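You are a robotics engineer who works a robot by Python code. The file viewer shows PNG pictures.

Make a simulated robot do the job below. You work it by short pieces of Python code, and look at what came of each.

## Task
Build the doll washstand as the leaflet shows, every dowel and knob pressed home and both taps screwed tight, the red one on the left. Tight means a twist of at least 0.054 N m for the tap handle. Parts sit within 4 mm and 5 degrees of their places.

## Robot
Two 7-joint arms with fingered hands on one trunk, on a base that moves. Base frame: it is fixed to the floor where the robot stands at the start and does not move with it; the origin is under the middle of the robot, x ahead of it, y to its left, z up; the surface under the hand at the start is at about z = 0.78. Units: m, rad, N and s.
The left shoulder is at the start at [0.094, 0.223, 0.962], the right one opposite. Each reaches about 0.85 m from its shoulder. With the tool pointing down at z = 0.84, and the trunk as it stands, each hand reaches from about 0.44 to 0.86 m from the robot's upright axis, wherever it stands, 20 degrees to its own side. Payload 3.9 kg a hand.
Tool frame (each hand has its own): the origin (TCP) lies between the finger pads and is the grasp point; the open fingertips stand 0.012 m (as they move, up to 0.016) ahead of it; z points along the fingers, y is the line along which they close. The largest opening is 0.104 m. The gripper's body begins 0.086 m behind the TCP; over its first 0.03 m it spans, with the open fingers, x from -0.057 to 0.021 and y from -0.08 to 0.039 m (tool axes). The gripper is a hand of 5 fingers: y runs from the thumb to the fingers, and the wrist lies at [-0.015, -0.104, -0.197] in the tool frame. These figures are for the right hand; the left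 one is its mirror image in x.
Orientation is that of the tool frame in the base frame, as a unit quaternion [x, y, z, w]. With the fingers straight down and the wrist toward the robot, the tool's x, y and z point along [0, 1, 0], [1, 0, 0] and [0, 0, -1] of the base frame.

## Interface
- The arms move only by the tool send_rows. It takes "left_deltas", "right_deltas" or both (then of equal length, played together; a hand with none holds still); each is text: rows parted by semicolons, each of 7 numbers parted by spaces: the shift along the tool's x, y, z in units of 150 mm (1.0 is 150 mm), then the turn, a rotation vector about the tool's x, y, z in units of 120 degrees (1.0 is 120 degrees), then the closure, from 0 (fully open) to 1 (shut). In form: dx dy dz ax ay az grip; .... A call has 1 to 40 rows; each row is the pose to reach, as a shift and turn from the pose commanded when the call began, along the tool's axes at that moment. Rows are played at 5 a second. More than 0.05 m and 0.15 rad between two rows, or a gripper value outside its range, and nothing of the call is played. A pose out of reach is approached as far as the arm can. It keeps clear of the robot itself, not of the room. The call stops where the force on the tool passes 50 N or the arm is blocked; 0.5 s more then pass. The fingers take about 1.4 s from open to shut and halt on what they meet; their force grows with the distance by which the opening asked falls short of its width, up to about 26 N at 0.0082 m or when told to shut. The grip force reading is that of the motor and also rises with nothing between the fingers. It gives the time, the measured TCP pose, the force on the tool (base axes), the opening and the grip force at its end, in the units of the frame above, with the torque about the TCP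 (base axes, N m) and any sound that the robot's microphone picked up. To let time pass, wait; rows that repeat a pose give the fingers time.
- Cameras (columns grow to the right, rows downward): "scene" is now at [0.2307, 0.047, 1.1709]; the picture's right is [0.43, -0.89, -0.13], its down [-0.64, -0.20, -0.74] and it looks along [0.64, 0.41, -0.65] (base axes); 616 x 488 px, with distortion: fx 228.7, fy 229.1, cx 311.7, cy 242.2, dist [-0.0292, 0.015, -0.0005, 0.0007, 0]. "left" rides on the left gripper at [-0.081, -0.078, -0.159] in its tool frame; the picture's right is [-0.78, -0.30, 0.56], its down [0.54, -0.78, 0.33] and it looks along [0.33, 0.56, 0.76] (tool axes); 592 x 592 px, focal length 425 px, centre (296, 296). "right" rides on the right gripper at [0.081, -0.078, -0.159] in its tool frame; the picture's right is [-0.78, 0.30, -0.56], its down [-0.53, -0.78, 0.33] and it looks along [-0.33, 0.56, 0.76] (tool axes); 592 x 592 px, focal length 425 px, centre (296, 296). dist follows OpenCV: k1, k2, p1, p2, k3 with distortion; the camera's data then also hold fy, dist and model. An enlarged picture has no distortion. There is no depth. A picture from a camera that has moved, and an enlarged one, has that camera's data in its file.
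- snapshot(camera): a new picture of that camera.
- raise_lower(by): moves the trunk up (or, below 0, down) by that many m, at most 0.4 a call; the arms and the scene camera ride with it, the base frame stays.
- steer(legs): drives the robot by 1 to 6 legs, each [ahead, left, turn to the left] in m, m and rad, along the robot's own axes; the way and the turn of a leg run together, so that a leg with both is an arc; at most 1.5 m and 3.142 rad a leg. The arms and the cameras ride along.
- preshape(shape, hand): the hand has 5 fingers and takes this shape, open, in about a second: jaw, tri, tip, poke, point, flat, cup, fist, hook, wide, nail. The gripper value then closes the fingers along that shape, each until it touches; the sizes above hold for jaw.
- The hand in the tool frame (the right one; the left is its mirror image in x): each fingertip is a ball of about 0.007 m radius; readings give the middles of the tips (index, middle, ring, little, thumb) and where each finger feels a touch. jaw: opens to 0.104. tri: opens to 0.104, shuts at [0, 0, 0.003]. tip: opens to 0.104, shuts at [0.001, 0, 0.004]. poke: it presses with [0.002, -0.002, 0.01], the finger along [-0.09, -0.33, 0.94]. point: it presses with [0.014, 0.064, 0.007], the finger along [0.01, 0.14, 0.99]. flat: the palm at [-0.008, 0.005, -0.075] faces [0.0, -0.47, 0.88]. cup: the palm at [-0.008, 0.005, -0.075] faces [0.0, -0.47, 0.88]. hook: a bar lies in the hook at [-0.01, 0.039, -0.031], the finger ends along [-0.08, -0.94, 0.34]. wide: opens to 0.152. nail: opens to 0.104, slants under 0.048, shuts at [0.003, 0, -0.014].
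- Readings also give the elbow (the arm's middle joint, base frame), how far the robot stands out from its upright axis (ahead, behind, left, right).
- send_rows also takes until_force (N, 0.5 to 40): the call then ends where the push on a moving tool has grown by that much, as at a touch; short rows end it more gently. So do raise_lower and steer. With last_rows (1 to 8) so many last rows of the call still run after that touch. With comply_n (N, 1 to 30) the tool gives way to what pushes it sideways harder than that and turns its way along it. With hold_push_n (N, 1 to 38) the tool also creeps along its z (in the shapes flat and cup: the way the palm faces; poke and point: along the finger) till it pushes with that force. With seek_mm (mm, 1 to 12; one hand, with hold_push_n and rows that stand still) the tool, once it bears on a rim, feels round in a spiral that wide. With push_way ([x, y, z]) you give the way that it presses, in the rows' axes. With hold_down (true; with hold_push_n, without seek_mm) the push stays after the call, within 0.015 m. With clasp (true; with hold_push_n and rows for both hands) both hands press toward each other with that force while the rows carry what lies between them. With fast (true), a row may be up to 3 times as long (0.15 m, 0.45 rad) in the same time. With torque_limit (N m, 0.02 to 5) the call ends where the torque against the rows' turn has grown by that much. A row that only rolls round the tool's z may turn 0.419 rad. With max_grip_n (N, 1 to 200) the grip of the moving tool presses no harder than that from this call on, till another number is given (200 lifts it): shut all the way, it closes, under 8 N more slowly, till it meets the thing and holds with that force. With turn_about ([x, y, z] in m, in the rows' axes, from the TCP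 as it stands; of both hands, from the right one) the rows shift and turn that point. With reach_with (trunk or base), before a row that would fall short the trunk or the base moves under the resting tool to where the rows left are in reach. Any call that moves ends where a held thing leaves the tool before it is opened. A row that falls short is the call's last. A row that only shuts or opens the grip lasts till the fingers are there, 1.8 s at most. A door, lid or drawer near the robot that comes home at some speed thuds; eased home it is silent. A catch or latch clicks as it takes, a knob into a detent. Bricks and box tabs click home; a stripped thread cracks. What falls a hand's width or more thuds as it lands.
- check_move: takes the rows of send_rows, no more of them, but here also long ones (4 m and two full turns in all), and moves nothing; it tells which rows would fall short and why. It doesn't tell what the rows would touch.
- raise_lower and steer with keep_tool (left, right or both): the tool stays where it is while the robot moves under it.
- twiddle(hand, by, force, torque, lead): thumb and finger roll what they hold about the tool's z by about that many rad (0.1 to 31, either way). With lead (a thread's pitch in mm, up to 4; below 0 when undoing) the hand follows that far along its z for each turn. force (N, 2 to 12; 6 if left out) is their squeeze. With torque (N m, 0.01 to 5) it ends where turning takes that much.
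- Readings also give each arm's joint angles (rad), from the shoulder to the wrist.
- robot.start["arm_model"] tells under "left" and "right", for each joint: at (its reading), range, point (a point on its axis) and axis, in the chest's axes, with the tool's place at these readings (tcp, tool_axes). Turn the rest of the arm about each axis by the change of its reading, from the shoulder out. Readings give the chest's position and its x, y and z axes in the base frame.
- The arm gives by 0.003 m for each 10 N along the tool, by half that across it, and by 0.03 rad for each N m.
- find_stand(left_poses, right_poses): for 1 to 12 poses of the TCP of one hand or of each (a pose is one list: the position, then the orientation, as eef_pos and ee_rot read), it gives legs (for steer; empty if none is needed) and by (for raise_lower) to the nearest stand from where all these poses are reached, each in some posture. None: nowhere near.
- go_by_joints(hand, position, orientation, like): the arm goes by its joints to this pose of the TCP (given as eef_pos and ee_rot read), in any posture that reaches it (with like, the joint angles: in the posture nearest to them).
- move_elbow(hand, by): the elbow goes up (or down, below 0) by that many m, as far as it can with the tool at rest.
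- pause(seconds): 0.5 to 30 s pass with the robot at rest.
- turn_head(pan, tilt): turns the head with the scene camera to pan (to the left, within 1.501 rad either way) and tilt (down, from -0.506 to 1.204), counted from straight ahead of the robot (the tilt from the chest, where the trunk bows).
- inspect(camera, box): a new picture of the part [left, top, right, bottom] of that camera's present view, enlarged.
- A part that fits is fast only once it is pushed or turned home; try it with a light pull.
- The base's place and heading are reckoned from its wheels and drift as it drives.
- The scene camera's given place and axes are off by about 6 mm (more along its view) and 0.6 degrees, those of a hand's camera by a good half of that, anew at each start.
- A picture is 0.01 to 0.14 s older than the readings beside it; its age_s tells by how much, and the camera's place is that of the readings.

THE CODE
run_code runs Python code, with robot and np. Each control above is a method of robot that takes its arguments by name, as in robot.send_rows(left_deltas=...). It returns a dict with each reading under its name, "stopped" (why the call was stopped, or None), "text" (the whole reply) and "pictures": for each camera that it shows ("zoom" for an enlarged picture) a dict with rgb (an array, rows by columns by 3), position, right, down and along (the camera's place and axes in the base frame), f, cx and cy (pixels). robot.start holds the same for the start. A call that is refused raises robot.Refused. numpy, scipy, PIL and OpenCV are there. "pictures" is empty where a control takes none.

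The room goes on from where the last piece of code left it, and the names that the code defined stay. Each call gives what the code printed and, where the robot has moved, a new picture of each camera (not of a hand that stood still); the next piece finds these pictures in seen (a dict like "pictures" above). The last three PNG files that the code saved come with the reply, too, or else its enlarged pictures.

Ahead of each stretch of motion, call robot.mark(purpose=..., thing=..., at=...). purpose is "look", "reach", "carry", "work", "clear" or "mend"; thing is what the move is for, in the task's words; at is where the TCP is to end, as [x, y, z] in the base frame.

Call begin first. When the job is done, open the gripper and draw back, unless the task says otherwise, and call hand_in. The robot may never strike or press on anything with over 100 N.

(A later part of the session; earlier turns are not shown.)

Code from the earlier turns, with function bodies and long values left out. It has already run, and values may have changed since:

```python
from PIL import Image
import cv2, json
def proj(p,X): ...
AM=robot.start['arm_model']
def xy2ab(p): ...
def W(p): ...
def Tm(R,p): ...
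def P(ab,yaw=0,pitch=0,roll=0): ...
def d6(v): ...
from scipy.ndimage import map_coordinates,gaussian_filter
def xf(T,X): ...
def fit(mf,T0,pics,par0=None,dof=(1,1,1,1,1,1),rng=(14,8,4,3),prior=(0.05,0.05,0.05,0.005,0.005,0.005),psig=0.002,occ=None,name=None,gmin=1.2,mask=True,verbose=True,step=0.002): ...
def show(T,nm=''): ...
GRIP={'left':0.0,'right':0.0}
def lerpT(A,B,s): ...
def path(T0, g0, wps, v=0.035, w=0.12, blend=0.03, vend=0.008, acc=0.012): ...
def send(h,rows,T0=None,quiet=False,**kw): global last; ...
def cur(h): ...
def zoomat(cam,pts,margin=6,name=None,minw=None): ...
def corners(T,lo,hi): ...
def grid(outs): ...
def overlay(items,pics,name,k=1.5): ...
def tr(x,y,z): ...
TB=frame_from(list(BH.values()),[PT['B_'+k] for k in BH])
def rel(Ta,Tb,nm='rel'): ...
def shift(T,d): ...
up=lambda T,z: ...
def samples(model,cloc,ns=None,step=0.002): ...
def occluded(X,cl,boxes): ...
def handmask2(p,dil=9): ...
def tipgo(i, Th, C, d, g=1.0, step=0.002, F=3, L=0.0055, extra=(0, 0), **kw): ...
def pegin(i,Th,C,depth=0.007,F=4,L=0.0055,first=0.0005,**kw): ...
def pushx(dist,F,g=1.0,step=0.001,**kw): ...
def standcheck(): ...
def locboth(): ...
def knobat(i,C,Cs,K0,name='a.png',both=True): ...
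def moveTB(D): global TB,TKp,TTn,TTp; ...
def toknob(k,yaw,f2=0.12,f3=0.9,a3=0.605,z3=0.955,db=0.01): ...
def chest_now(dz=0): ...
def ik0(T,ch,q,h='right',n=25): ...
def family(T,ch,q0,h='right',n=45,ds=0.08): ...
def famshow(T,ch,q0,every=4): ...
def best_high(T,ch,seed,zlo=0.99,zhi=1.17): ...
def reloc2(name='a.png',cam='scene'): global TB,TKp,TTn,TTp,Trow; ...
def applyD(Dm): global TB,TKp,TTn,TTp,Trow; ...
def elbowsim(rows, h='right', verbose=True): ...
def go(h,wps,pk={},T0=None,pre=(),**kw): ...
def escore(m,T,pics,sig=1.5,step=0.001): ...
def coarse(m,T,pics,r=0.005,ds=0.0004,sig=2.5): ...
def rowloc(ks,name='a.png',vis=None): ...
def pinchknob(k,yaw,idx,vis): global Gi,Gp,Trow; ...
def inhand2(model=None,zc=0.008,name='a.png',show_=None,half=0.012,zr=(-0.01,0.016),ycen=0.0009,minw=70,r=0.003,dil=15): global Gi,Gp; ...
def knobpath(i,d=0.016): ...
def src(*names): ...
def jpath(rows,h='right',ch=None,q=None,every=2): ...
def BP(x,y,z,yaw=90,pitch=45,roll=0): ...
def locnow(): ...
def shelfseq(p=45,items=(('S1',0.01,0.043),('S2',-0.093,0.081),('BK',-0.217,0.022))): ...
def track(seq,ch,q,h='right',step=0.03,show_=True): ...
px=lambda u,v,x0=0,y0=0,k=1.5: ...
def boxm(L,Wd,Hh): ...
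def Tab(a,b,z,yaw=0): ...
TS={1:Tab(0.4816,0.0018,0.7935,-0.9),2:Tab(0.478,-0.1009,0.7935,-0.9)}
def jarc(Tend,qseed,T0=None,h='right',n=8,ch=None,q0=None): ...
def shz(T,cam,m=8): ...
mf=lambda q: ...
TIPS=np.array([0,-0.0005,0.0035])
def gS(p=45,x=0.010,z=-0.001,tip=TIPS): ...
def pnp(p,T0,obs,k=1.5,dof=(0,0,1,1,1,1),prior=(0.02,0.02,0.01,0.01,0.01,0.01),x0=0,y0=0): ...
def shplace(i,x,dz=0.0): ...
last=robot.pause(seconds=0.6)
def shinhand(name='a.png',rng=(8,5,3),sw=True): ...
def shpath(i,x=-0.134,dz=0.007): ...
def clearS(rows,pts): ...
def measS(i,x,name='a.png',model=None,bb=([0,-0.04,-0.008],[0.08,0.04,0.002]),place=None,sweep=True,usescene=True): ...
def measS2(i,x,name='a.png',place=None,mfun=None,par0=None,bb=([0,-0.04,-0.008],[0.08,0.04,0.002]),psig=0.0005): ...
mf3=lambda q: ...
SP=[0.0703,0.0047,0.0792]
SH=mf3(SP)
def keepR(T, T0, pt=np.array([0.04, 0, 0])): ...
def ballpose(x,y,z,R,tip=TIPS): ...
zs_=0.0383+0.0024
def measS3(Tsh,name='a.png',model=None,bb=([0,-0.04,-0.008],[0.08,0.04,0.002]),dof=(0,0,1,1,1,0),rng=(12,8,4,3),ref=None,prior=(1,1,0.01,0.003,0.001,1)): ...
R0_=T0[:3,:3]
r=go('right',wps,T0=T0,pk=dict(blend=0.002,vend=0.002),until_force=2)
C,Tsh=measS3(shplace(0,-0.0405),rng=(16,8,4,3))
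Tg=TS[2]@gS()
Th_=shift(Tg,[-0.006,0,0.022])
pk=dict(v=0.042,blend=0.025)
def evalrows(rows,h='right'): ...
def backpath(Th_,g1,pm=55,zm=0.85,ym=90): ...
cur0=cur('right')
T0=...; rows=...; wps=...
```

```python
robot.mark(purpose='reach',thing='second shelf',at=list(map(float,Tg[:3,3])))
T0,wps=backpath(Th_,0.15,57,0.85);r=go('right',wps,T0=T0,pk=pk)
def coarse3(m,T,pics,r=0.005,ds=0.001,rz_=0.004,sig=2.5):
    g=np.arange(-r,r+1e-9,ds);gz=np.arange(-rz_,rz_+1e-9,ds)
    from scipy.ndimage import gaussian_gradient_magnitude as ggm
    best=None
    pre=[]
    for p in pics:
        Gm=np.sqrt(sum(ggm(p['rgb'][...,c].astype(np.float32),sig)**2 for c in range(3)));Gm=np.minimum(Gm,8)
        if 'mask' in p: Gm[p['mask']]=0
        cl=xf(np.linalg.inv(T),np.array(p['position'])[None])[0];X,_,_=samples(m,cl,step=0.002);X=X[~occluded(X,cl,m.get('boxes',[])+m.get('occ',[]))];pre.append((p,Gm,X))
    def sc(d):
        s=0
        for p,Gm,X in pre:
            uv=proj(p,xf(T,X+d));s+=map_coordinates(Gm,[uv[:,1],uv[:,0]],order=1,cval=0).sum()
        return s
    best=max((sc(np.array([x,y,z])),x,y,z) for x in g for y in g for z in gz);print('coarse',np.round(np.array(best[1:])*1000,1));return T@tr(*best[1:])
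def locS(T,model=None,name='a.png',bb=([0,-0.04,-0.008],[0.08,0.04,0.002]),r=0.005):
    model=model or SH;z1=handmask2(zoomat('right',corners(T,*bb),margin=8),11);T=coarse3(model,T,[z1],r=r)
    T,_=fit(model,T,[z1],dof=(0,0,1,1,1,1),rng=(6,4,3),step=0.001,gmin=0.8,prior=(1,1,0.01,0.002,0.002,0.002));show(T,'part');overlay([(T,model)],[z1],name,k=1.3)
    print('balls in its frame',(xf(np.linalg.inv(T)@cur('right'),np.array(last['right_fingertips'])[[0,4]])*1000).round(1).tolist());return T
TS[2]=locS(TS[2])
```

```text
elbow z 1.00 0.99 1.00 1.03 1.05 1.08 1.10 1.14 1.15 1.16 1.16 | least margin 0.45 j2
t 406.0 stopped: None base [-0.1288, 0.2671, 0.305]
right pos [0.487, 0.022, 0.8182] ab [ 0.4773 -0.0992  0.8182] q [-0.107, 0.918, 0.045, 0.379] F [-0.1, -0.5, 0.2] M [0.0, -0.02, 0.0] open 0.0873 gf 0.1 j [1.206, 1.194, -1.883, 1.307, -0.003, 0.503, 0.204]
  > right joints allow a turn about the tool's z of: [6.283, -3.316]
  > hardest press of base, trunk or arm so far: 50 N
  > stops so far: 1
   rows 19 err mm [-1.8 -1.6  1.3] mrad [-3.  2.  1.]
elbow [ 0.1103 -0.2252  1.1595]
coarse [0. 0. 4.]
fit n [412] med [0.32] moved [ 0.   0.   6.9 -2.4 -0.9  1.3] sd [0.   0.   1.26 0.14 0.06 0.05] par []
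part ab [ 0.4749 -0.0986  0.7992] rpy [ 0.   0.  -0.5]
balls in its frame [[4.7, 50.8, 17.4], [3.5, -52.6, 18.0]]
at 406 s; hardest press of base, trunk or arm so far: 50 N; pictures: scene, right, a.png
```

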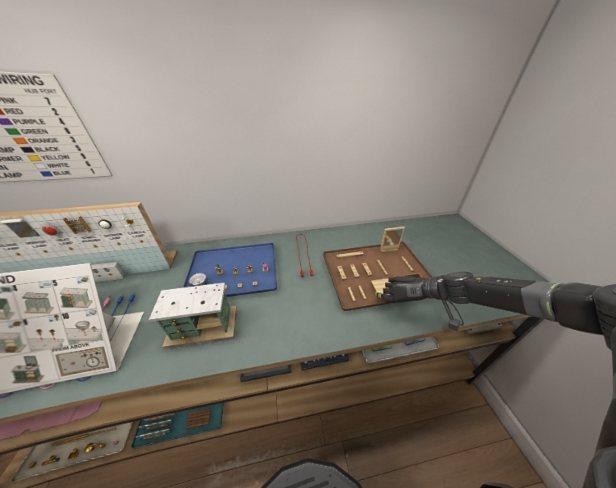

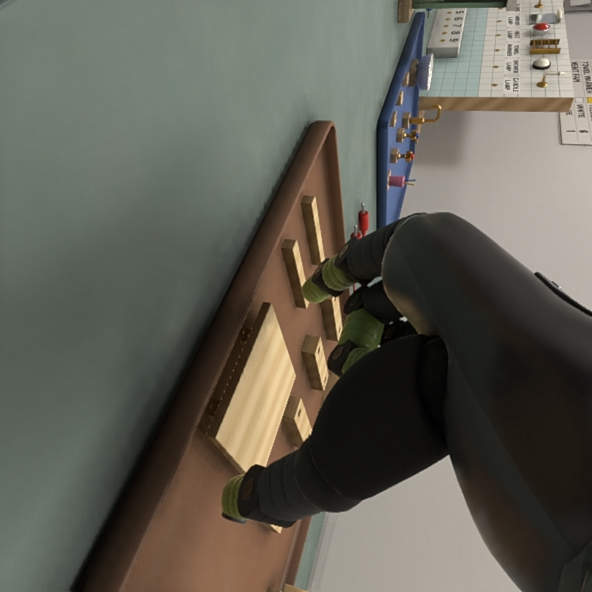

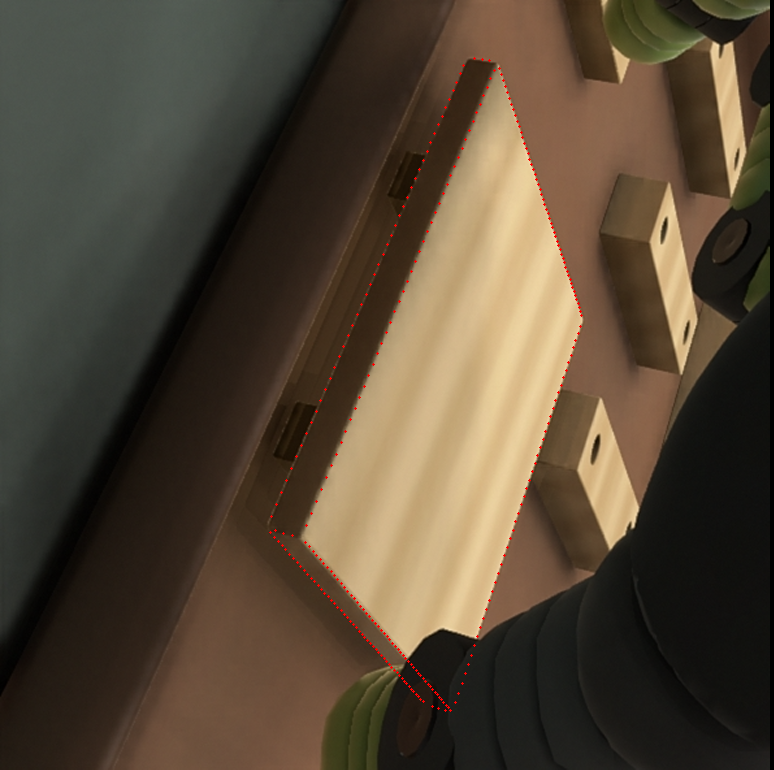

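```python
Tg=TS[2]@gS(45,0.0115,-0.0017);T0=cur('right');Tg=Tm(T0[:3,:3],xf(Tg,TIPS[None])[0]-T0[:3,:3]@TIPS)
r=go('right',[(up(Tg,0.010),0.16,0.008),(Tg,0.18,0.004)],T0=T0,pk=dict(blend=0.004,vend=0.003),until_force=2,max_grip_n=11)
TS[2]=locS(TS[2],r=0.004)
```

```text
elbow z 1.15 1.15 1.14 1.14 | least margin 0.68 j3
t 407.4 stopped: None base [-0.1288, 0.2671, 0.305]
right pos [0.4931, 0.0253, 0.7995] ab [ 0.484  -0.0975  0.7995] q [-0.107, 0.918, 0.045, 0.379] F [0.2, 0.1, 0.0] M [0.01, -0.02, -0.03] open 0.0843 gf 0.0 j [1.143, 1.141, -1.847, 1.227, 0.035, 0.525, 0.159]
  > right joints allow a turn about the tool's z of: [6.283, -3.316]
  > hardest press of base, trunk or arm so far: 50 N
  > stops so far: 1
   rows 5 err mm [-0.6 -0.5 -1.1] mrad [2. 2. 1.]
elbow [ 0.1217 -0.2163  1.1446]
coarse [ 0.  1. -2.]
fit n [331] med [0.19] moved [ 0.   0.  -2.6 -0.9 -0.5  0.3] sd [0.   0.   1.48 0.15 0.05 0.05] par []
part ab [ 0.474  -0.0981  0.7975] rpy [ 0.    0.   -0.65]
balls in its frame [[11.5, 49.0, -1.2], [10.6, -50.3, -1.2]]
at 407 s; hardest press of base, trunk or arm so far: 50 N; pictures: scene, right, a.png
```

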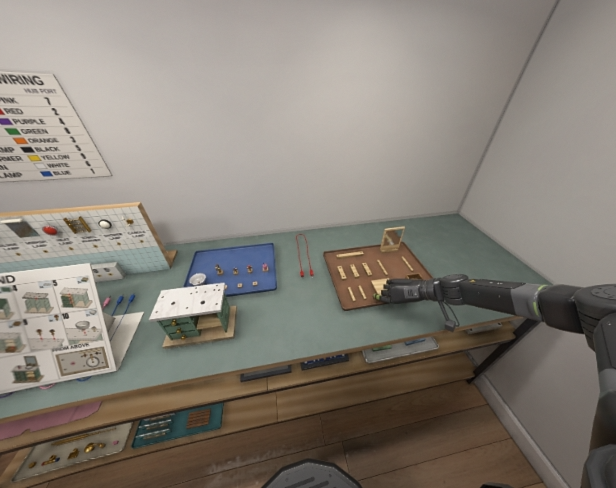

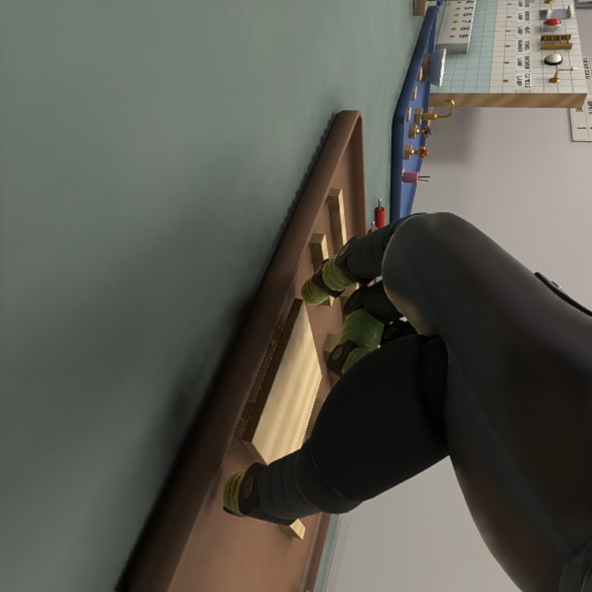

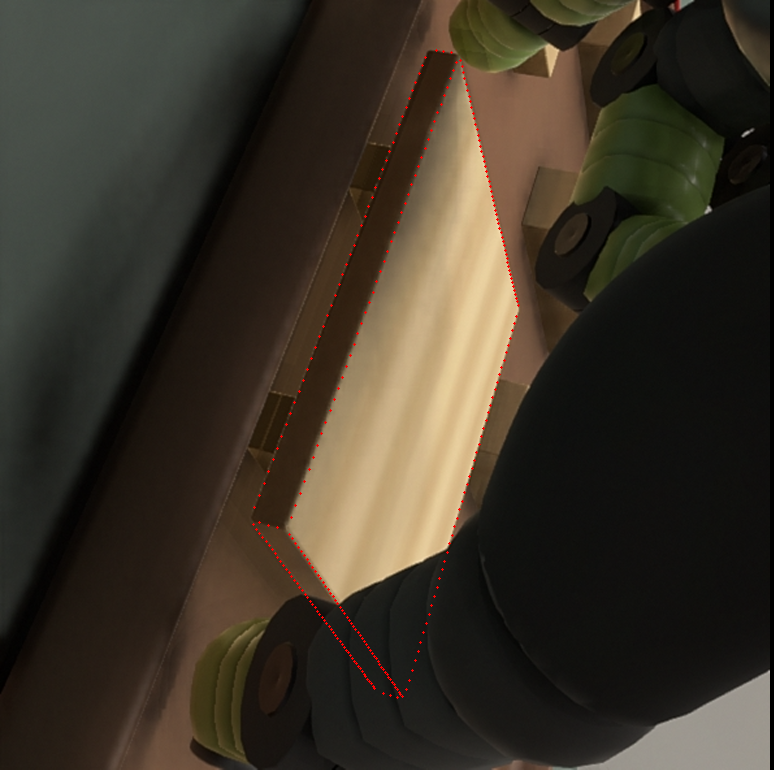

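```python
T0=cur('right');T1=shift(T0,[0,0.0003,-0.0008])
r=send('right',[(T1,0.24),(T1,1.0),(T1,1.0)],T0,max_grip_n=11);print(r['right_fingertips'])
assert 0.06<r['right_opening']<0.072
Gp=np.linalg.inv(T1)@TS[2];Tc=cur('right')
robot.mark(purpose='carry',thing='second shelf',at=list(map(float,(shplace(1,-0.066)@np.linalg.inv(Gp))[:3,3])))
r=go('right',[(up(Tc,0.006),1.0,0.004),(up(Tc,0.022),1.0,0.008)],T0=Tc,pk=dict(blend=0,vend=0.003))
Tc,T=shinhand()
```

```text
t 409.0 stopped: None base [-0.1288, 0.2671, 0.305]
right pos [0.4923, 0.0257, 0.798] ab [ 0.4834 -0.0969  0.798 ] q [-0.107, 0.918, 0.045, 0.379] F [0.1, 0.7, 0.4] M [0.04, 0.02, -0.03] open 0.0661 gf 10.8 j [1.138, 1.136, -1.843, 1.223, 0.038, 0.524, 0.155]
  > left_mean force: [-0.01, 0.13, 0.03]
  > right_mean force: [0.2, 0.02, -0.18]
  > right_touch: [[-0.0001, 0.0365, 0.0043], -, -, -, [0.0003, -0.0345, 0.0029]]
  > right joints allow a turn about the tool's z of: [6.283, -3.316]
  > hardest press of base, trunk or arm so far: 50 N
  > stops so far: 1
[[-0.0008, 0.0409, 0.0032], [-0.0083, -0.0041, -0.0497], [-0.0245, -0.0068, -0.0569], [-0.0366, -0.0083, -0.0634], [0.0004, -0.0395, 0.0037]]
elbow z 1.14 1.15 1.16 | least margin 0.68 j3
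t 410.3 stopped: None base [-0.1288, 0.2671, 0.305]
right pos [0.4936, 0.0246, 0.8191] ab [ 0.4843 -0.0983  0.8191] q [-0.108, 0.918, 0.045, 0.379] F [-0.9, 0.1, 0.3] M [-0.03, -0.02, -0.02] open 0.0658 gf 11.0 j [1.213, 1.178, -1.88, 1.288, -0.019, 0.508, 0.229]
  > right_touch: [[-0.0002, 0.0363, 0.0039], -, -, -, [0.0013, -0.0356, 0.0034]]
  > right joints allow a turn about the tool's z of: [6.283, -3.316]
  > hardest press of base, trunk or arm so far: 50 N
  > stops so far: 1
   rows 4 err mm [ 0.7 -0.   1.6] mrad [-0.  1.  2.]
elbow [ 0.118  -0.2227  1.1571]
fit n [387] med [0.51] moved [ 7.8  4.2 39.7  3.3  1.4 -0.3] sd [0.98 0.73 3.75 0.39 0.15 0.04] par []
shelf ab [ 0.4788 -0.0962  0.8201] rpy [ 1.01 14.2   1.64]
slip mm [3.81 1.36 0.77] deg [ 1.02 14.22  2.35]
at 410 s; hardest press of base, trunk or arm so far: 50 N; pictures: scene, right, a.png
```

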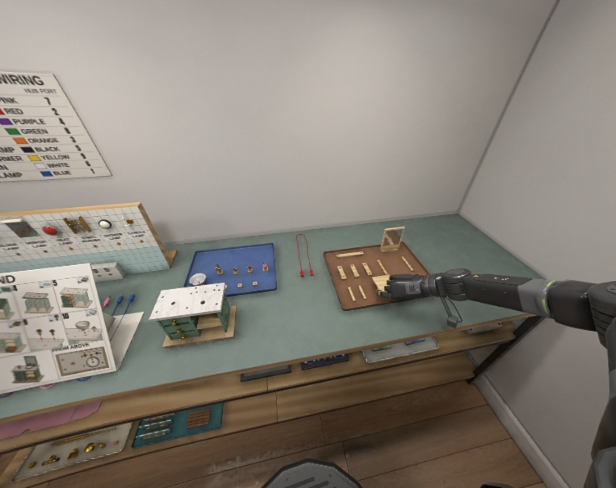

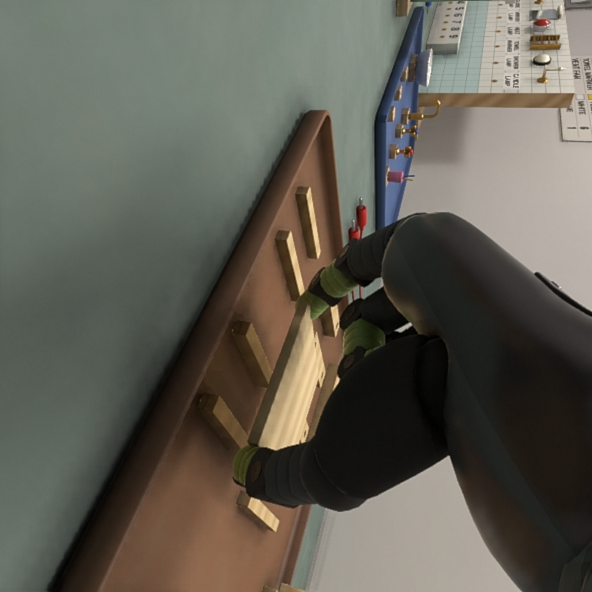

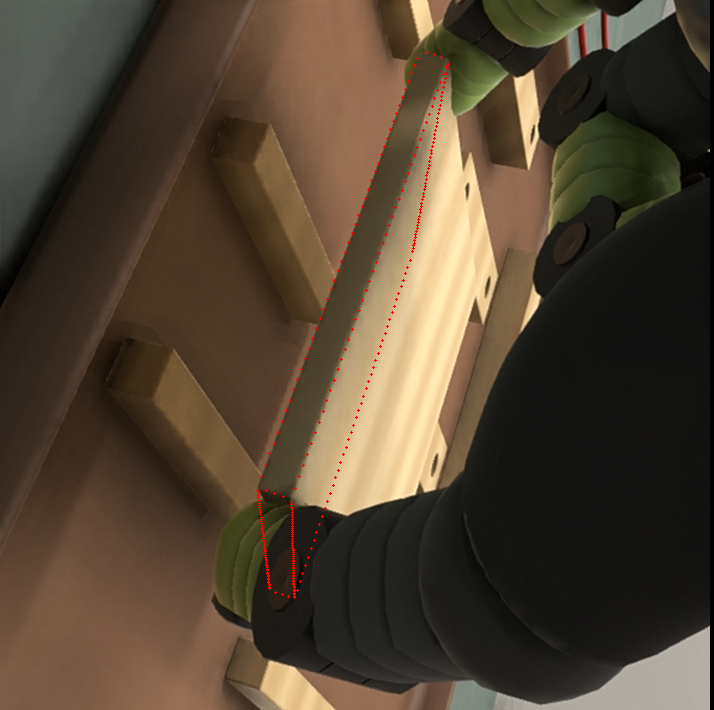

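```python
Tp=Tc@Gp;z1=handmask2(shz(Tp,'right'),11);w=SP[0]/2;t_=-SP[1]
T=pnp(z1,Tp,[((0,w,0),(446,62)),((0,w,t_),(419,54)),((0,-w,0),(293,502)),((0,-w,t_),(260,490)),((SP[2],w,0),(476,292))],k=1.2,dof=(1,1,1,1,1,1),prior=(0.03,0.1,0.02,0.001,0.002,0.002))
T,_=fit(SH,T,[z1],rng=(4,3),step=0.001,gmin=0.8,prior=(0.02,0.02,0.01,0.0005,0.001,0.001));show(T,'shelf');rel(Tp,T,'slip')
overlay([(T,SH)],[z1],'a.png',k=1.2)
Gp=np.linalg.inv(Tc)@T;Gi=np.linalg.inv(Gp);cur0=cur('right')
def shpath(b,pm=55):
    T0=cur0;zb=b[2,3];a0=xy2ab(T0[:3,3])
    w0=[(P([0.487,a0[1]+0.06,0.843],89,(pm+45)/2),1.0)]
    return T0,w0+[(P([0.49,0.10,0.852],89,pm),1.0),(P([0.43,0.27,(0.855+zb)/2],89,pm),1.0),(Tm(b[:3,:3],W([0.357,0.385,zb])),1.0),(b,1.0,0.025)]
b=shplace(1,-0.134,0.007)@tr(0.011,0,0)@d6([0,np.radians(-2),0,0,0,0])@tr(-0.011,0,0)@Gi;show(b)
pk=dict(v=0.036,blend=0.03,acc=0.006,vend=0.006)
for pm in(46,50,54,58):
    T0,wps=shpath(b,pm);rows=path(T0,1.0,wps,**pk);m_,ez,dq,q=evalrows(rows);print(pm,len(rows),'m %.2f ez %.2f dq %.2f'%(m_,ez,dq),q.round(2))
print(clearS(rows,xf(Gp,np.array([[0.08,y,0] for y in np.linspace(-0.035,0.035,8)]))))
```

```text
pnp res 1.3 moved [-4.8 57.7 -7.4  1.1  0.1  1.8]
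fit n [306] med [0.24] moved [ 7.   0.4  2.8 -0.5  0.2 -0.1] sd [1.05 0.69 2.52 0.39 0.13 0.11] par []
shelf ab [ 0.4756 -0.0972  0.8211] rpy [ 0.11  3.3  -0.97]
slip mm [0.6  0.36 1.8 ] deg [ 0.12  3.32 -0.27]
 ab [0.3636 0.4919 0.8838] rpy [-179.99   50.11  178.26]
46 23 m 0.38 ez 1.11 dq 0.12 [ 1.28 -0.02 -1.89  1.65  0.13 -1.02  0.46]
50 23 m 0.41 ez 1.07 dq 0.11 [ 1.14  0.01 -1.75  1.65  0.09 -1.04  0.28]
54 23 m 0.43 ez 1.03 dq 0.11 [ 0.98  0.03 -1.58  1.65  0.04 -1.05  0.08]
58 23 m 0.41 ez 0.98 dq 0.11 [ 0.81  0.01 -1.41  1.65 -0.01 -1.05 -0.13]
[498. 484. 466. 441. 411. 376. 341. 307. 273. 240. 207. 174. 142. 113.  84.  57.  34.  19.  16.  15.  15.  14.  14.]
at 410 s; hardest press of base, trunk or arm so far: 50 N; pictures: a.png
```

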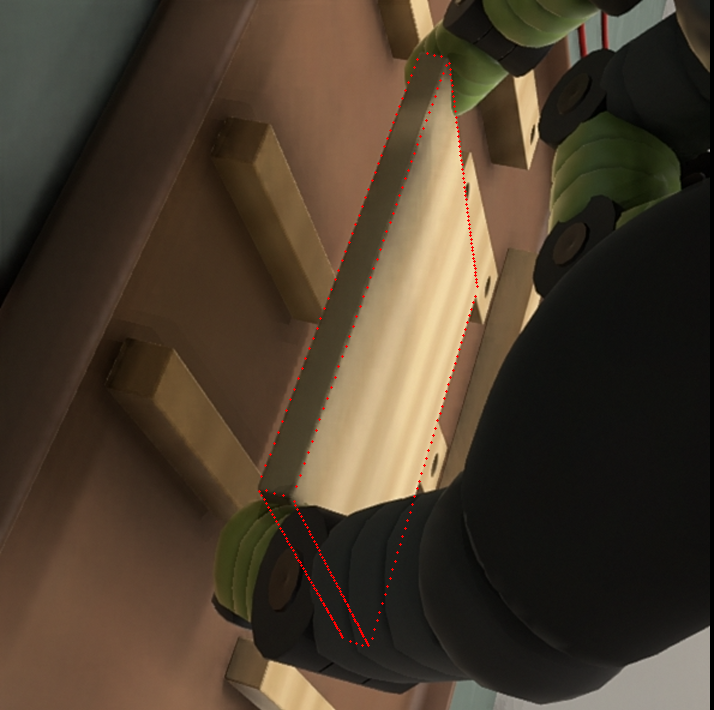

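```python
T0,wps=shpath(b,52);r=go('right',wps,T0=T0,pk=pk)
Tc,C,Th,par=measS2(1,-0.134,mfun=mf3,par0=SP,psig=0.0001)
```

```text
elbow z 1.16 1.16 1.15 1.14 1.12 1.11 1.09 1.07 1.06 1.05 1.05 1.05 1.05 | least margin 0.42 j2
t 415.4 stopped: None base [-0.1288, 0.2671, 0.305]
right pos [0.2308, 0.5679, 0.8832] ab [0.3641 0.4931 0.8832] q [-0.1, 0.899, 0.046, 0.423] F [-1.0, -1.1, -0.9] M [-0.01, 0.03, 0.0] open 0.0657 gf 10.8 j [1.042, 0.035, -1.655, 1.667, 0.052, -1.047, 0.169]
  > right_touch: [[0.0005, 0.0361, 0.0036], -, -, -, [0.0014, -0.0355, 0.0038]]
  > right joints allow a turn about the tool's z of: [1.222, -1.745]
  > hardest press of base, trunk or arm so far: 50 N
  > stops so far: 1
   rows 23 err mm [ 0.6  1.  -1.6] mrad [ 2. -2. -2.]
elbow [0.2497 0.0886 1.0421]
fit n [230, 226] med [0.37, 0.18] moved [  7.1  28.6 -14.5   0.9  -0.   -0.1] sd [0.98 2.28 1.49 0.34 0.09 0.1 ] par [70.15  4.75 76.64]
slip mm [ 0.93 -0.05 -0.14] deg [ 0.39  1.64 -0.82]
part mm [3.42 1.86 5.34] deg [ 0.08 -0.4  -0.9 ]
far corners (x,y,z) [[-54.5, -73.4, 82.6], [-53.4, -3.3, 82.7]]
at 415 s; hardest press of base, trunk or arm so far: 50 N; pictures: scene, right, a.png
```

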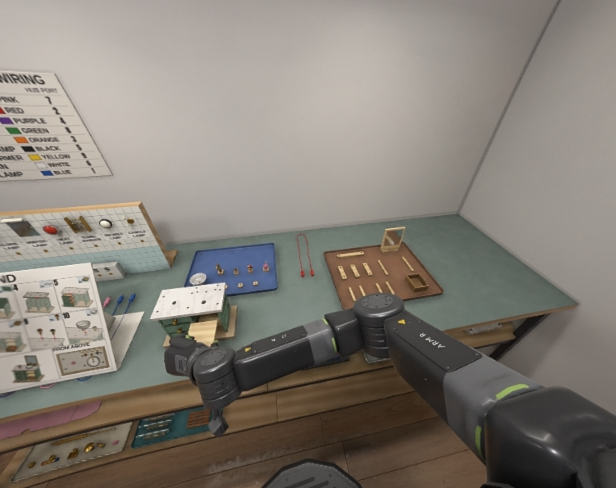

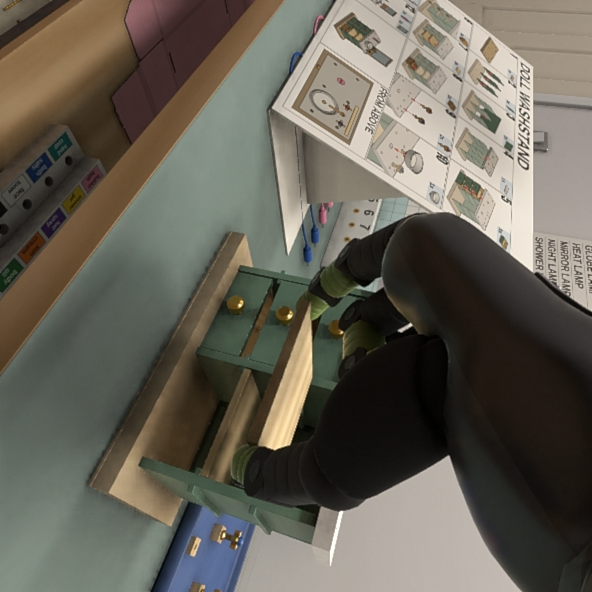

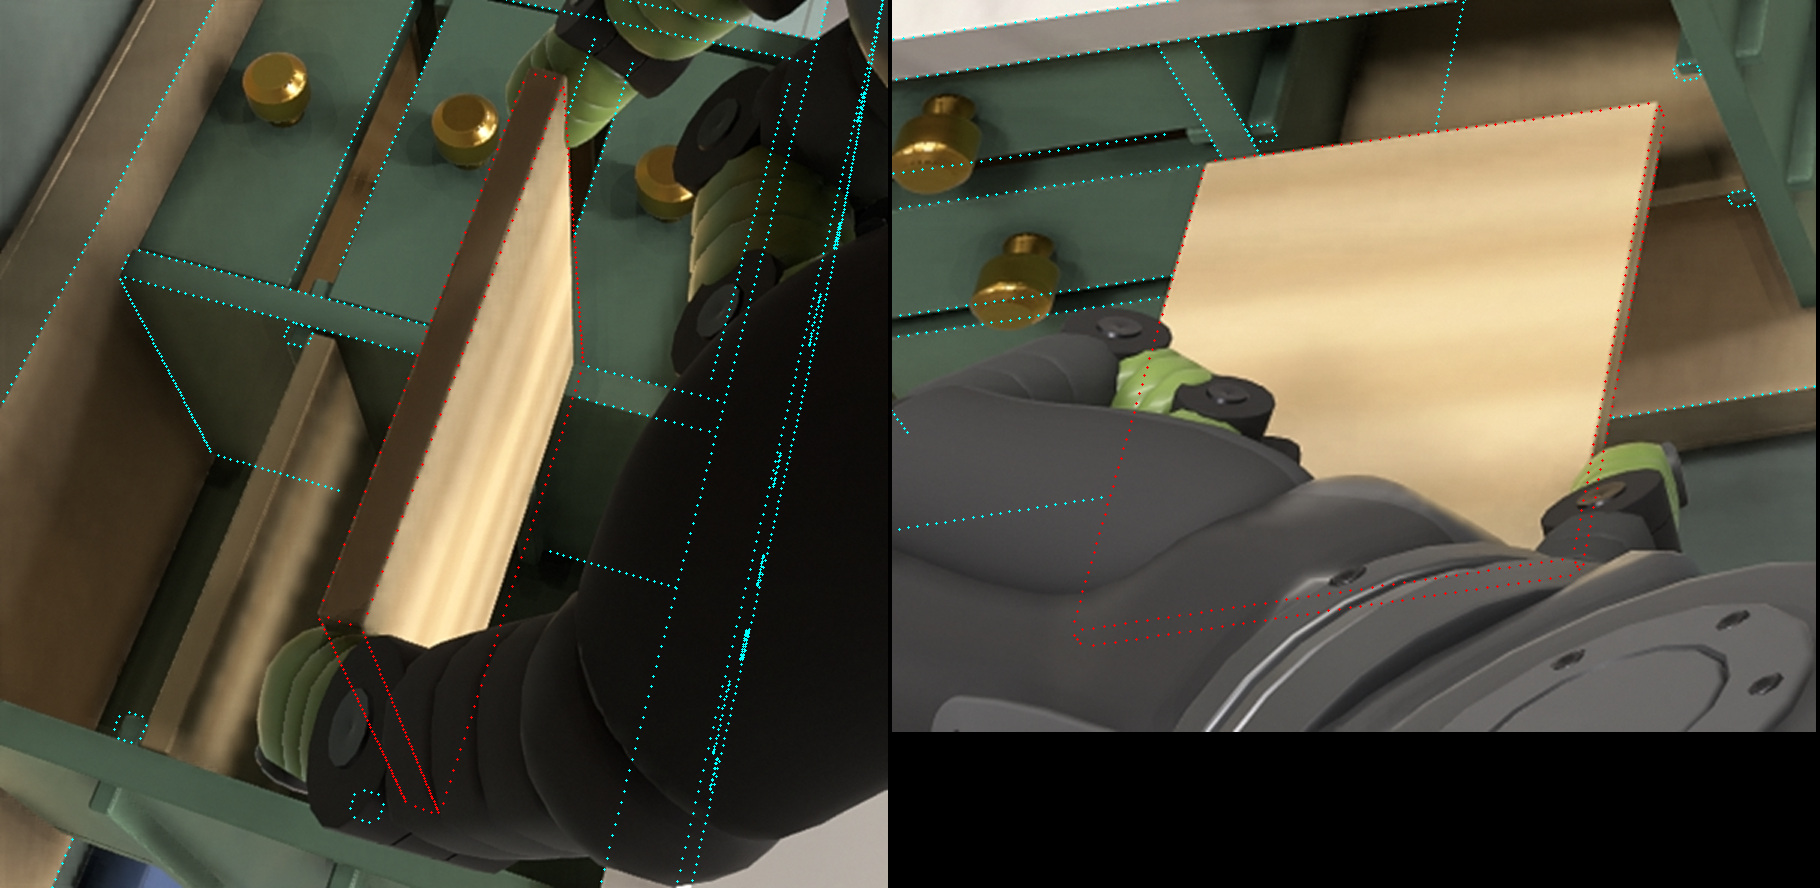

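```python
Gp=Gp@tr(0.011,0,-0.002)@d6([0,np.radians(3.0),np.radians(-0.7),0,0,0])@tr(-0.011,0,0.002)
mfix=lambda q:SH
Tc,C,Th,par=measS2(1,-0.134,mfun=mfix,par0=[0.0],psig=0.0001)
```

```text
fit n [284, 227] med [0.32, 0.12] moved [10.2  5.   6.7 -0.4 -0.1 -0.4] sd [0.71 0.58 0.93 0.05 0.05 0.02] par [0.]
slip mm [-0.36 -0.13 -0.38] deg [0.58 0.28 0.39]
part mm [2.25 1.92 5.74] deg [ 0.25  1.3  -0.4 ]
far corners (x,y,z) [[-52.9, -72.8, 80.6], [-52.4, -2.5, 80.9]]
at 415 s; hardest press of base, trunk or arm so far: 50 N; pictures: a.png
```

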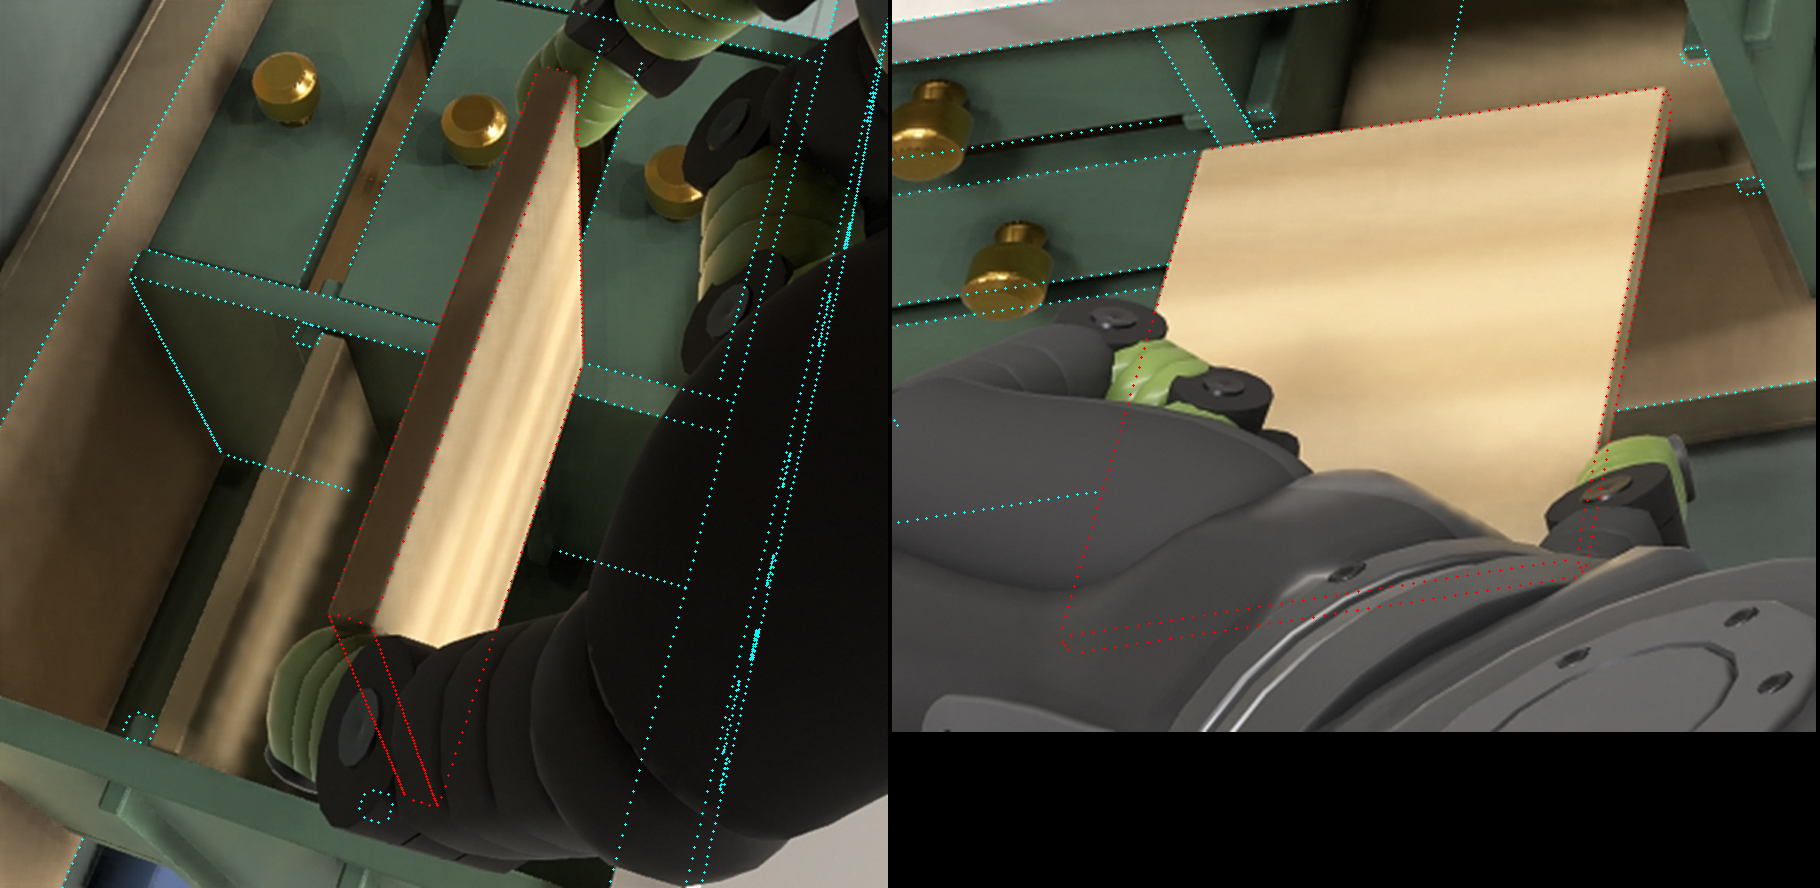

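```python
Gp=np.linalg.inv(C@Tc)@Th;Gi=np.linalg.inv(Gp)
r=go('right',[(shplace(1,-0.122,0.005)@Gi,1.0,0.005)],T0=C@Tc,pk=dict(vend=0.003),until_force=2)
Tc,C,Th,par=measS2(1,-0.122,mfun=mfix,par0=[0.0],psig=0.0001)
```

```text
elbow z 1.04 1.05 1.05 | least margin 0.43 j2
t 416.5 stopped: None base [-0.1288, 0.2671, 0.305]
right pos [0.2395, 0.5676, 0.882] ab [0.3725 0.4907 0.882 ] q [-0.103, 0.895, 0.045, 0.433] F [0.2, -0.3, 0.6] M [-0.03, 0.0, -0.01] open 0.0657 gf 11.4 j [1.047, 0.044, -1.658, 1.653, 0.037, -1.026, 0.161]
  > right_touch: [[-0.0004, 0.0357, 0.0036], -, -, -, [0.0002, -0.035, 0.0032]]
  > right joints allow a turn about the tool's z of: [1.222, -1.745]
  > hardest press of base, trunk or arm so far: 50 N
  > stops so far: 1
   rows 3 err mm [-3.5 -1.3 -1. ] mrad [-2. -2.  1.]
elbow [0.2473 0.0884 1.0454]
fit n [264, 211] med [0.28, 0.12] moved [-3.7 -0.5  2.9  0.  -0.1  0.1] sd [0.71 0.64 0.94 0.06 0.05 0.02] par [0.]
slip mm [ 0.04 -0.09  0.12] deg [-0.21 -0.03  0.16]
part mm [-0.97 -0.95  5.48] deg [-0.2  -0.02  0.11]
far corners (x,y,z) [[-43.7, -75.0, 82.4], [-43.8, -4.7, 82.2]]
at 417 s; hardest press of base, trunk or arm so far: 50 N; pictures: scene, right, a.png
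```

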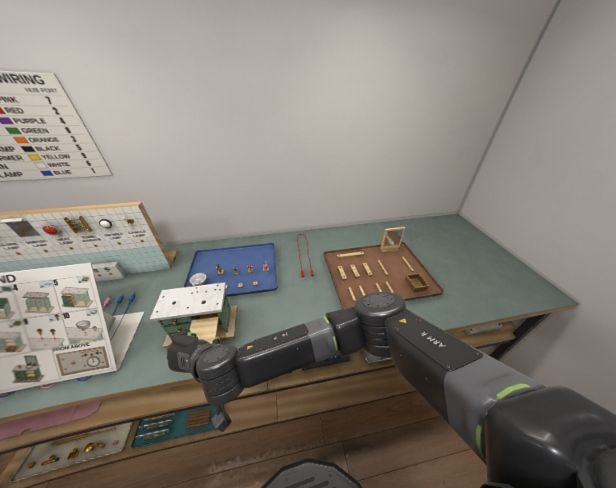

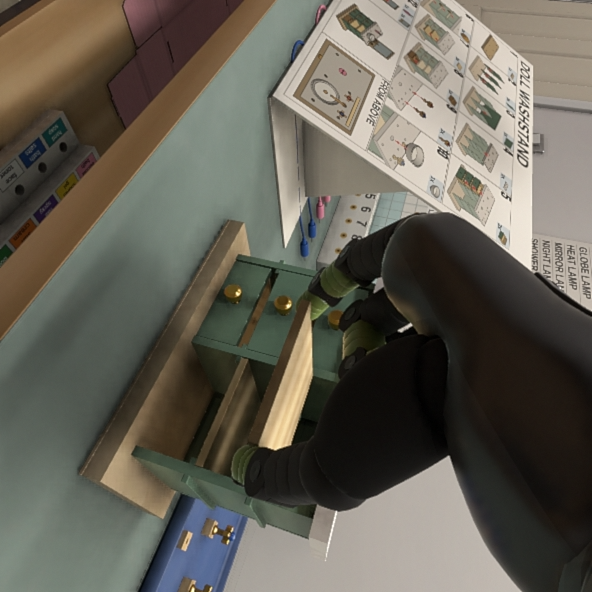

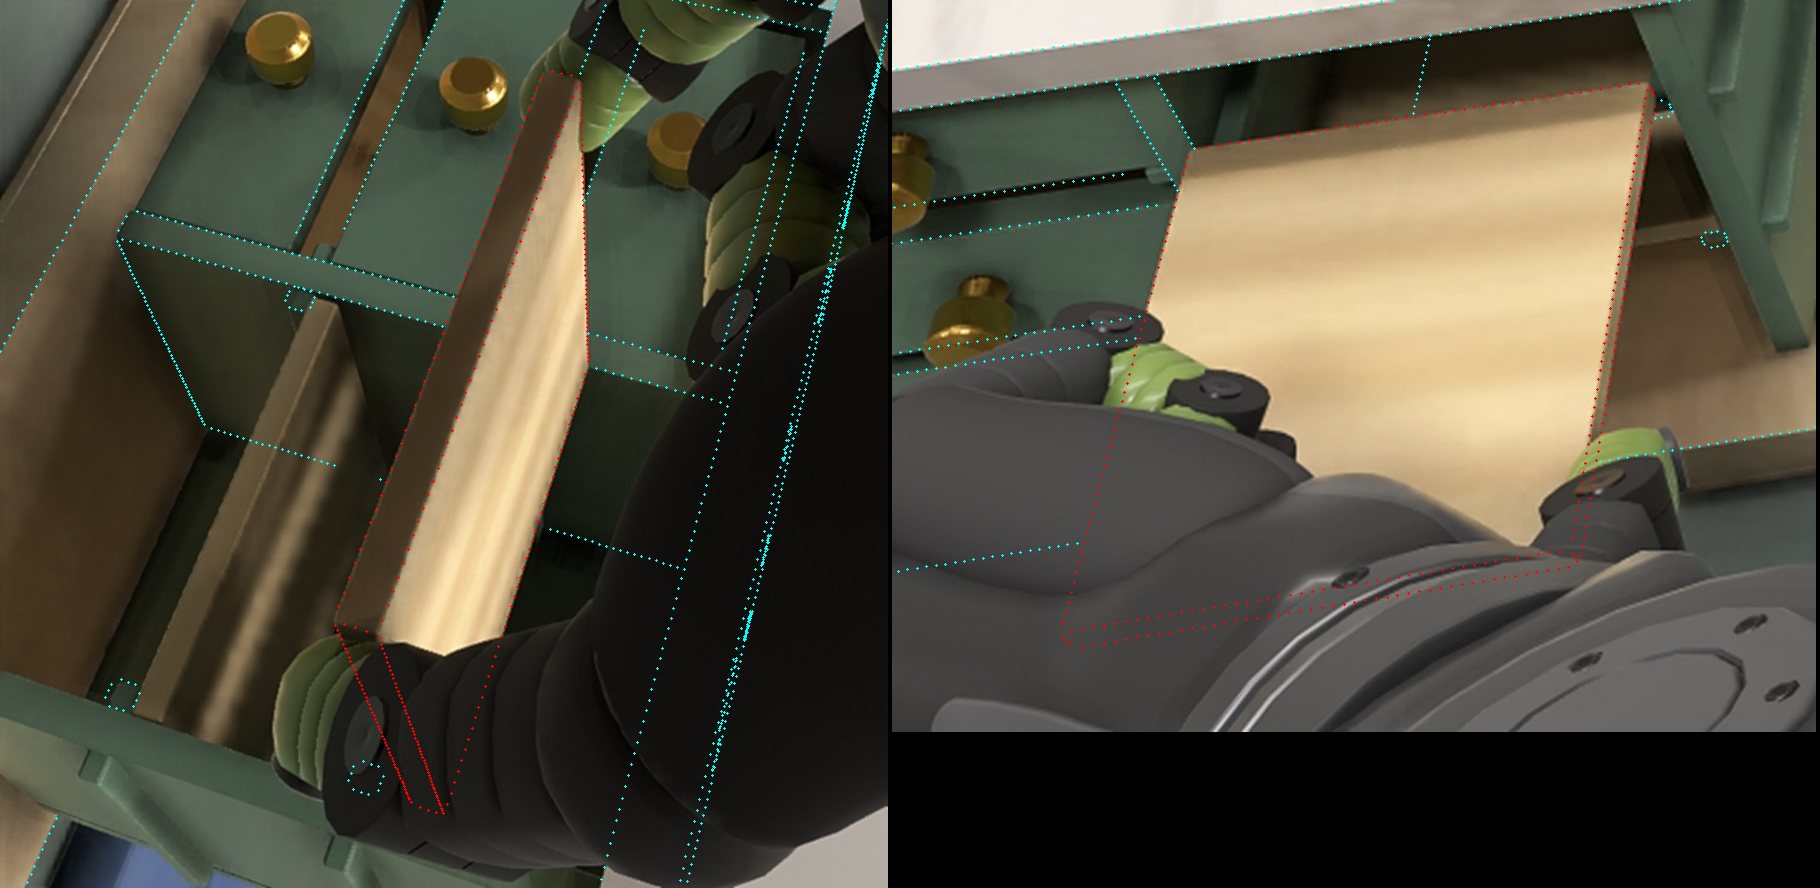

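```python
Gp=np.linalg.inv(C@Tc)@Th;Gi=np.linalg.inv(Gp);T0=C@Tc
sp=lambda x,dz,dy=0:keepR(shplace(1,x,dz)@tr(0,dy,0)@Gi,T0)
wps=[(sp(-0.112,0.004,0.0002),1.0,0.003),(sp(-0.078,0.002,0.0002),1.0,0.005),(sp(-0.067,0.0003,0.0002),1.0,0.004)]
r=go('right',wps,T0=T0,pre=[(sp(-0.122,0.005,0.0002),1.0)],pk=dict(vend=0.002,blend=0.003),until_force=2)
Tc,C,Th,par=measS2(1,-0.067,mfun=mfix,par0=[0.0],psig=0.0001)
```

```text
elbow z 1.04 1.05 1.05 1.05 1.05 1.05 1.06 1.06 1.06 | least margin 0.43 j2
t 417.8 stopped: stopped in row 4 (right hand): the force on the tool changed by as much as was asked; the commanded pose now lies on the row's line, as far along as the tool got base [-0.1288, 0.2671, 0.305]
right pos [0.2441, 0.5696, 0.8801] ab [0.3774 0.4915 0.8801] q [-0.103, 0.894, 0.045, 0.433] F [0.3, -0.5, -0.8] M [0.03, 0.04, 0.01] open 0.0658 gf 11.1 j [1.047, 0.04, -1.655, 1.634, 0.04, -1.011, 0.157]
  > right_touch: [[0.0, 0.036, 0.0045], -, -, -, [-0.0004, -0.0356, 0.0035]]
  > right joints allow a turn about the tool's z of: [1.222, -1.571]
  > hardest press of base, trunk or arm so far: 50 N
  > stops so far: 1
  > stopped in row 4 (right hand): the force on the tool changed by as much as was asked; the commanded pose now lies on the row's line, as far along as the tool got
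   rows 15 err mm [-54.3   1.3   2.6] mrad [-1. -3.  2.]
elbow [0.2485 0.0863 1.0446]
fit n [278, 209] med [0.33, 0.1] moved [-1.1  2.1  0.8 -0.1 -0.2  0.1] sd [0.75 0.62 0.99 0.06 0.05 0.02] par [0.]
slip mm [-0.15 -0.19  0.08] deg [-0.06  0.12  0.05]
part mm [-51.2    0.01   3.37] deg [-0.22  0.04  0.2 ]
far corners (x,y,z) [[-38.9, -73.9, 80.3], [-39.1, -3.6, 80.0]]
at 418 s; hardest press of base, trunk or arm so far: 50 N; pictures: scene, right, a.png
```

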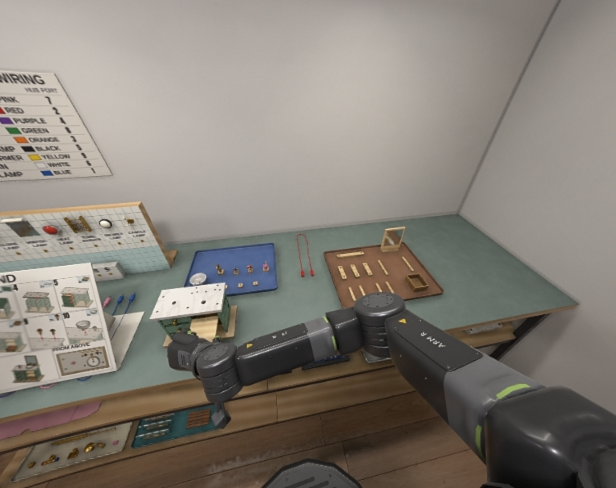

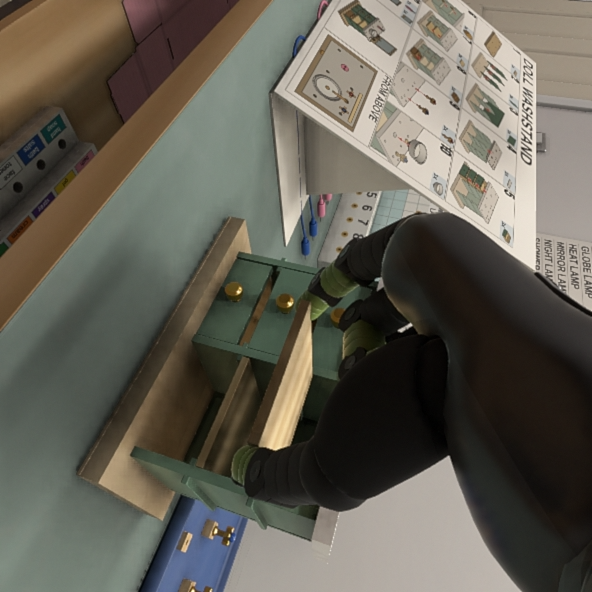

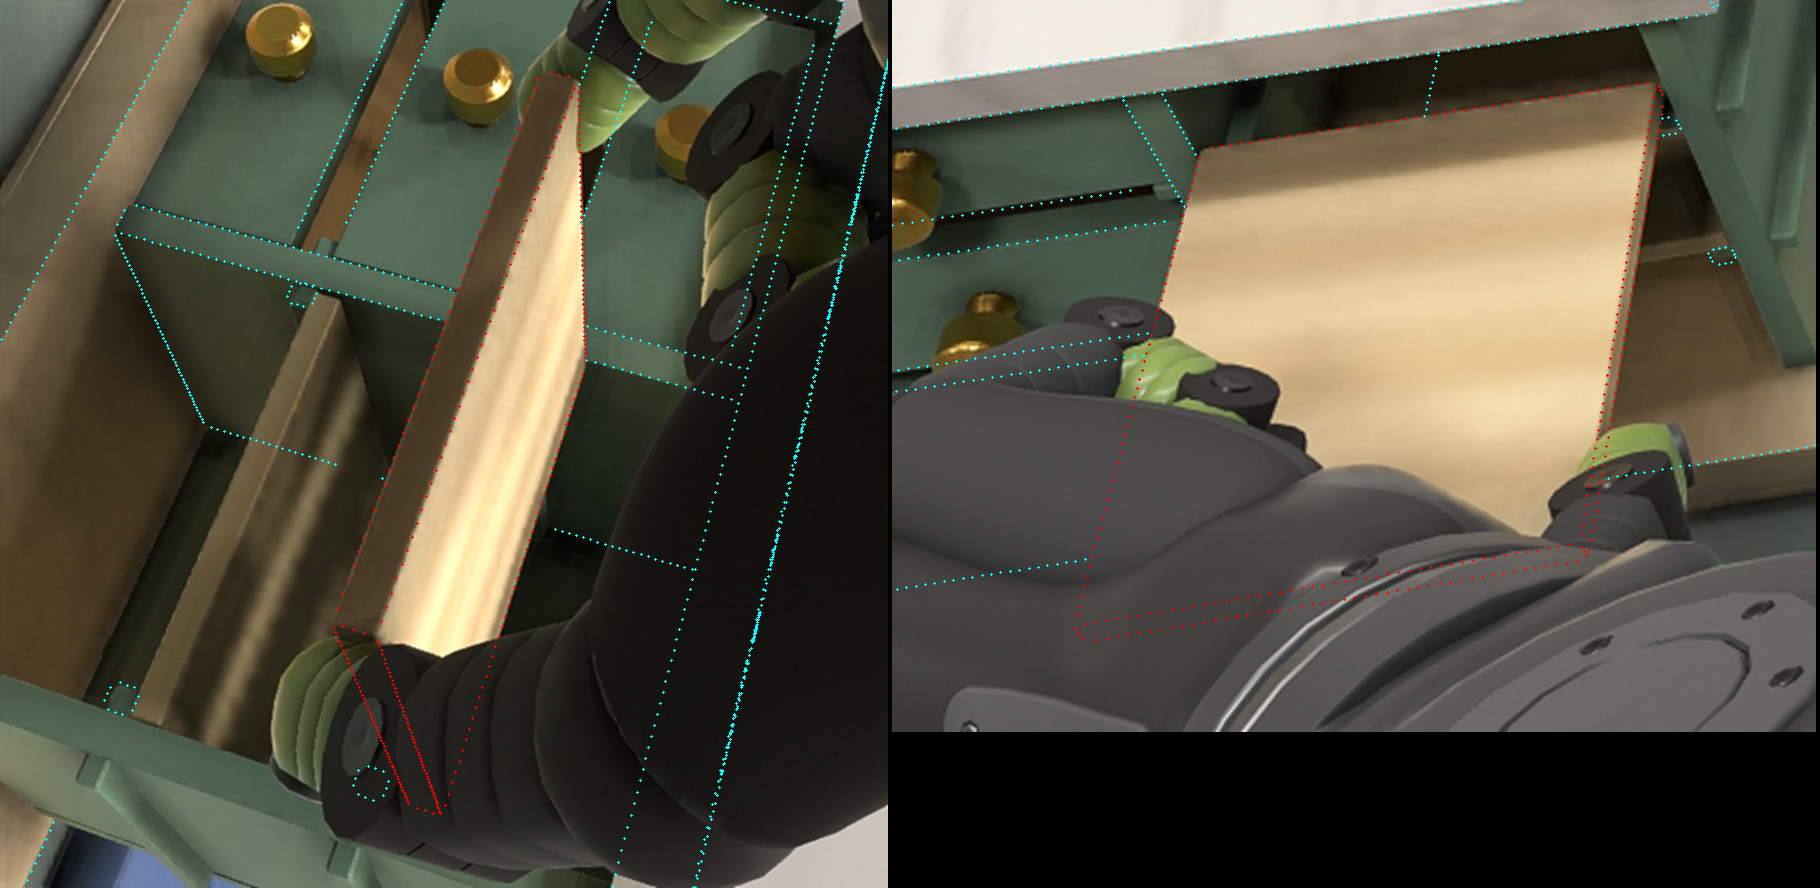

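```python
cl_=xf(Th,np.array([[SP[2],SP[0]/2,-0.002]]));cr_=xf(Th,np.array([[SP[2],-SP[0]/2,-0.002]]))
za=zoomat('scene',cl_,minw=14,margin=1);zb=zoomat('scene',cr_,minw=14,margin=1);zc=zoomat('right',cl_,minw=60)
Image.fromarray(grid([cv2.resize(np.clip(z['rgb']*1.5,0,255).astype(np.uint8),None,fx=1.3,fy=1.3,interpolation=cv2.INTER_CUBIC) for z in(za,zb,zc)])).save('a.png')
last=robot.pause(seconds=0.5);print([l for l in last['text'].split('\n') if 'right_mean' in l or 'right_contact' in l])
```

```text
['right_contact_force: [-0.3, -0.8, -0.1]', 'right_mean force: [0.01, 0.07, -0.46]']
at 418 s; hardest press of base, trunk or arm so far: 50 N; pictures: scene, a.png
```

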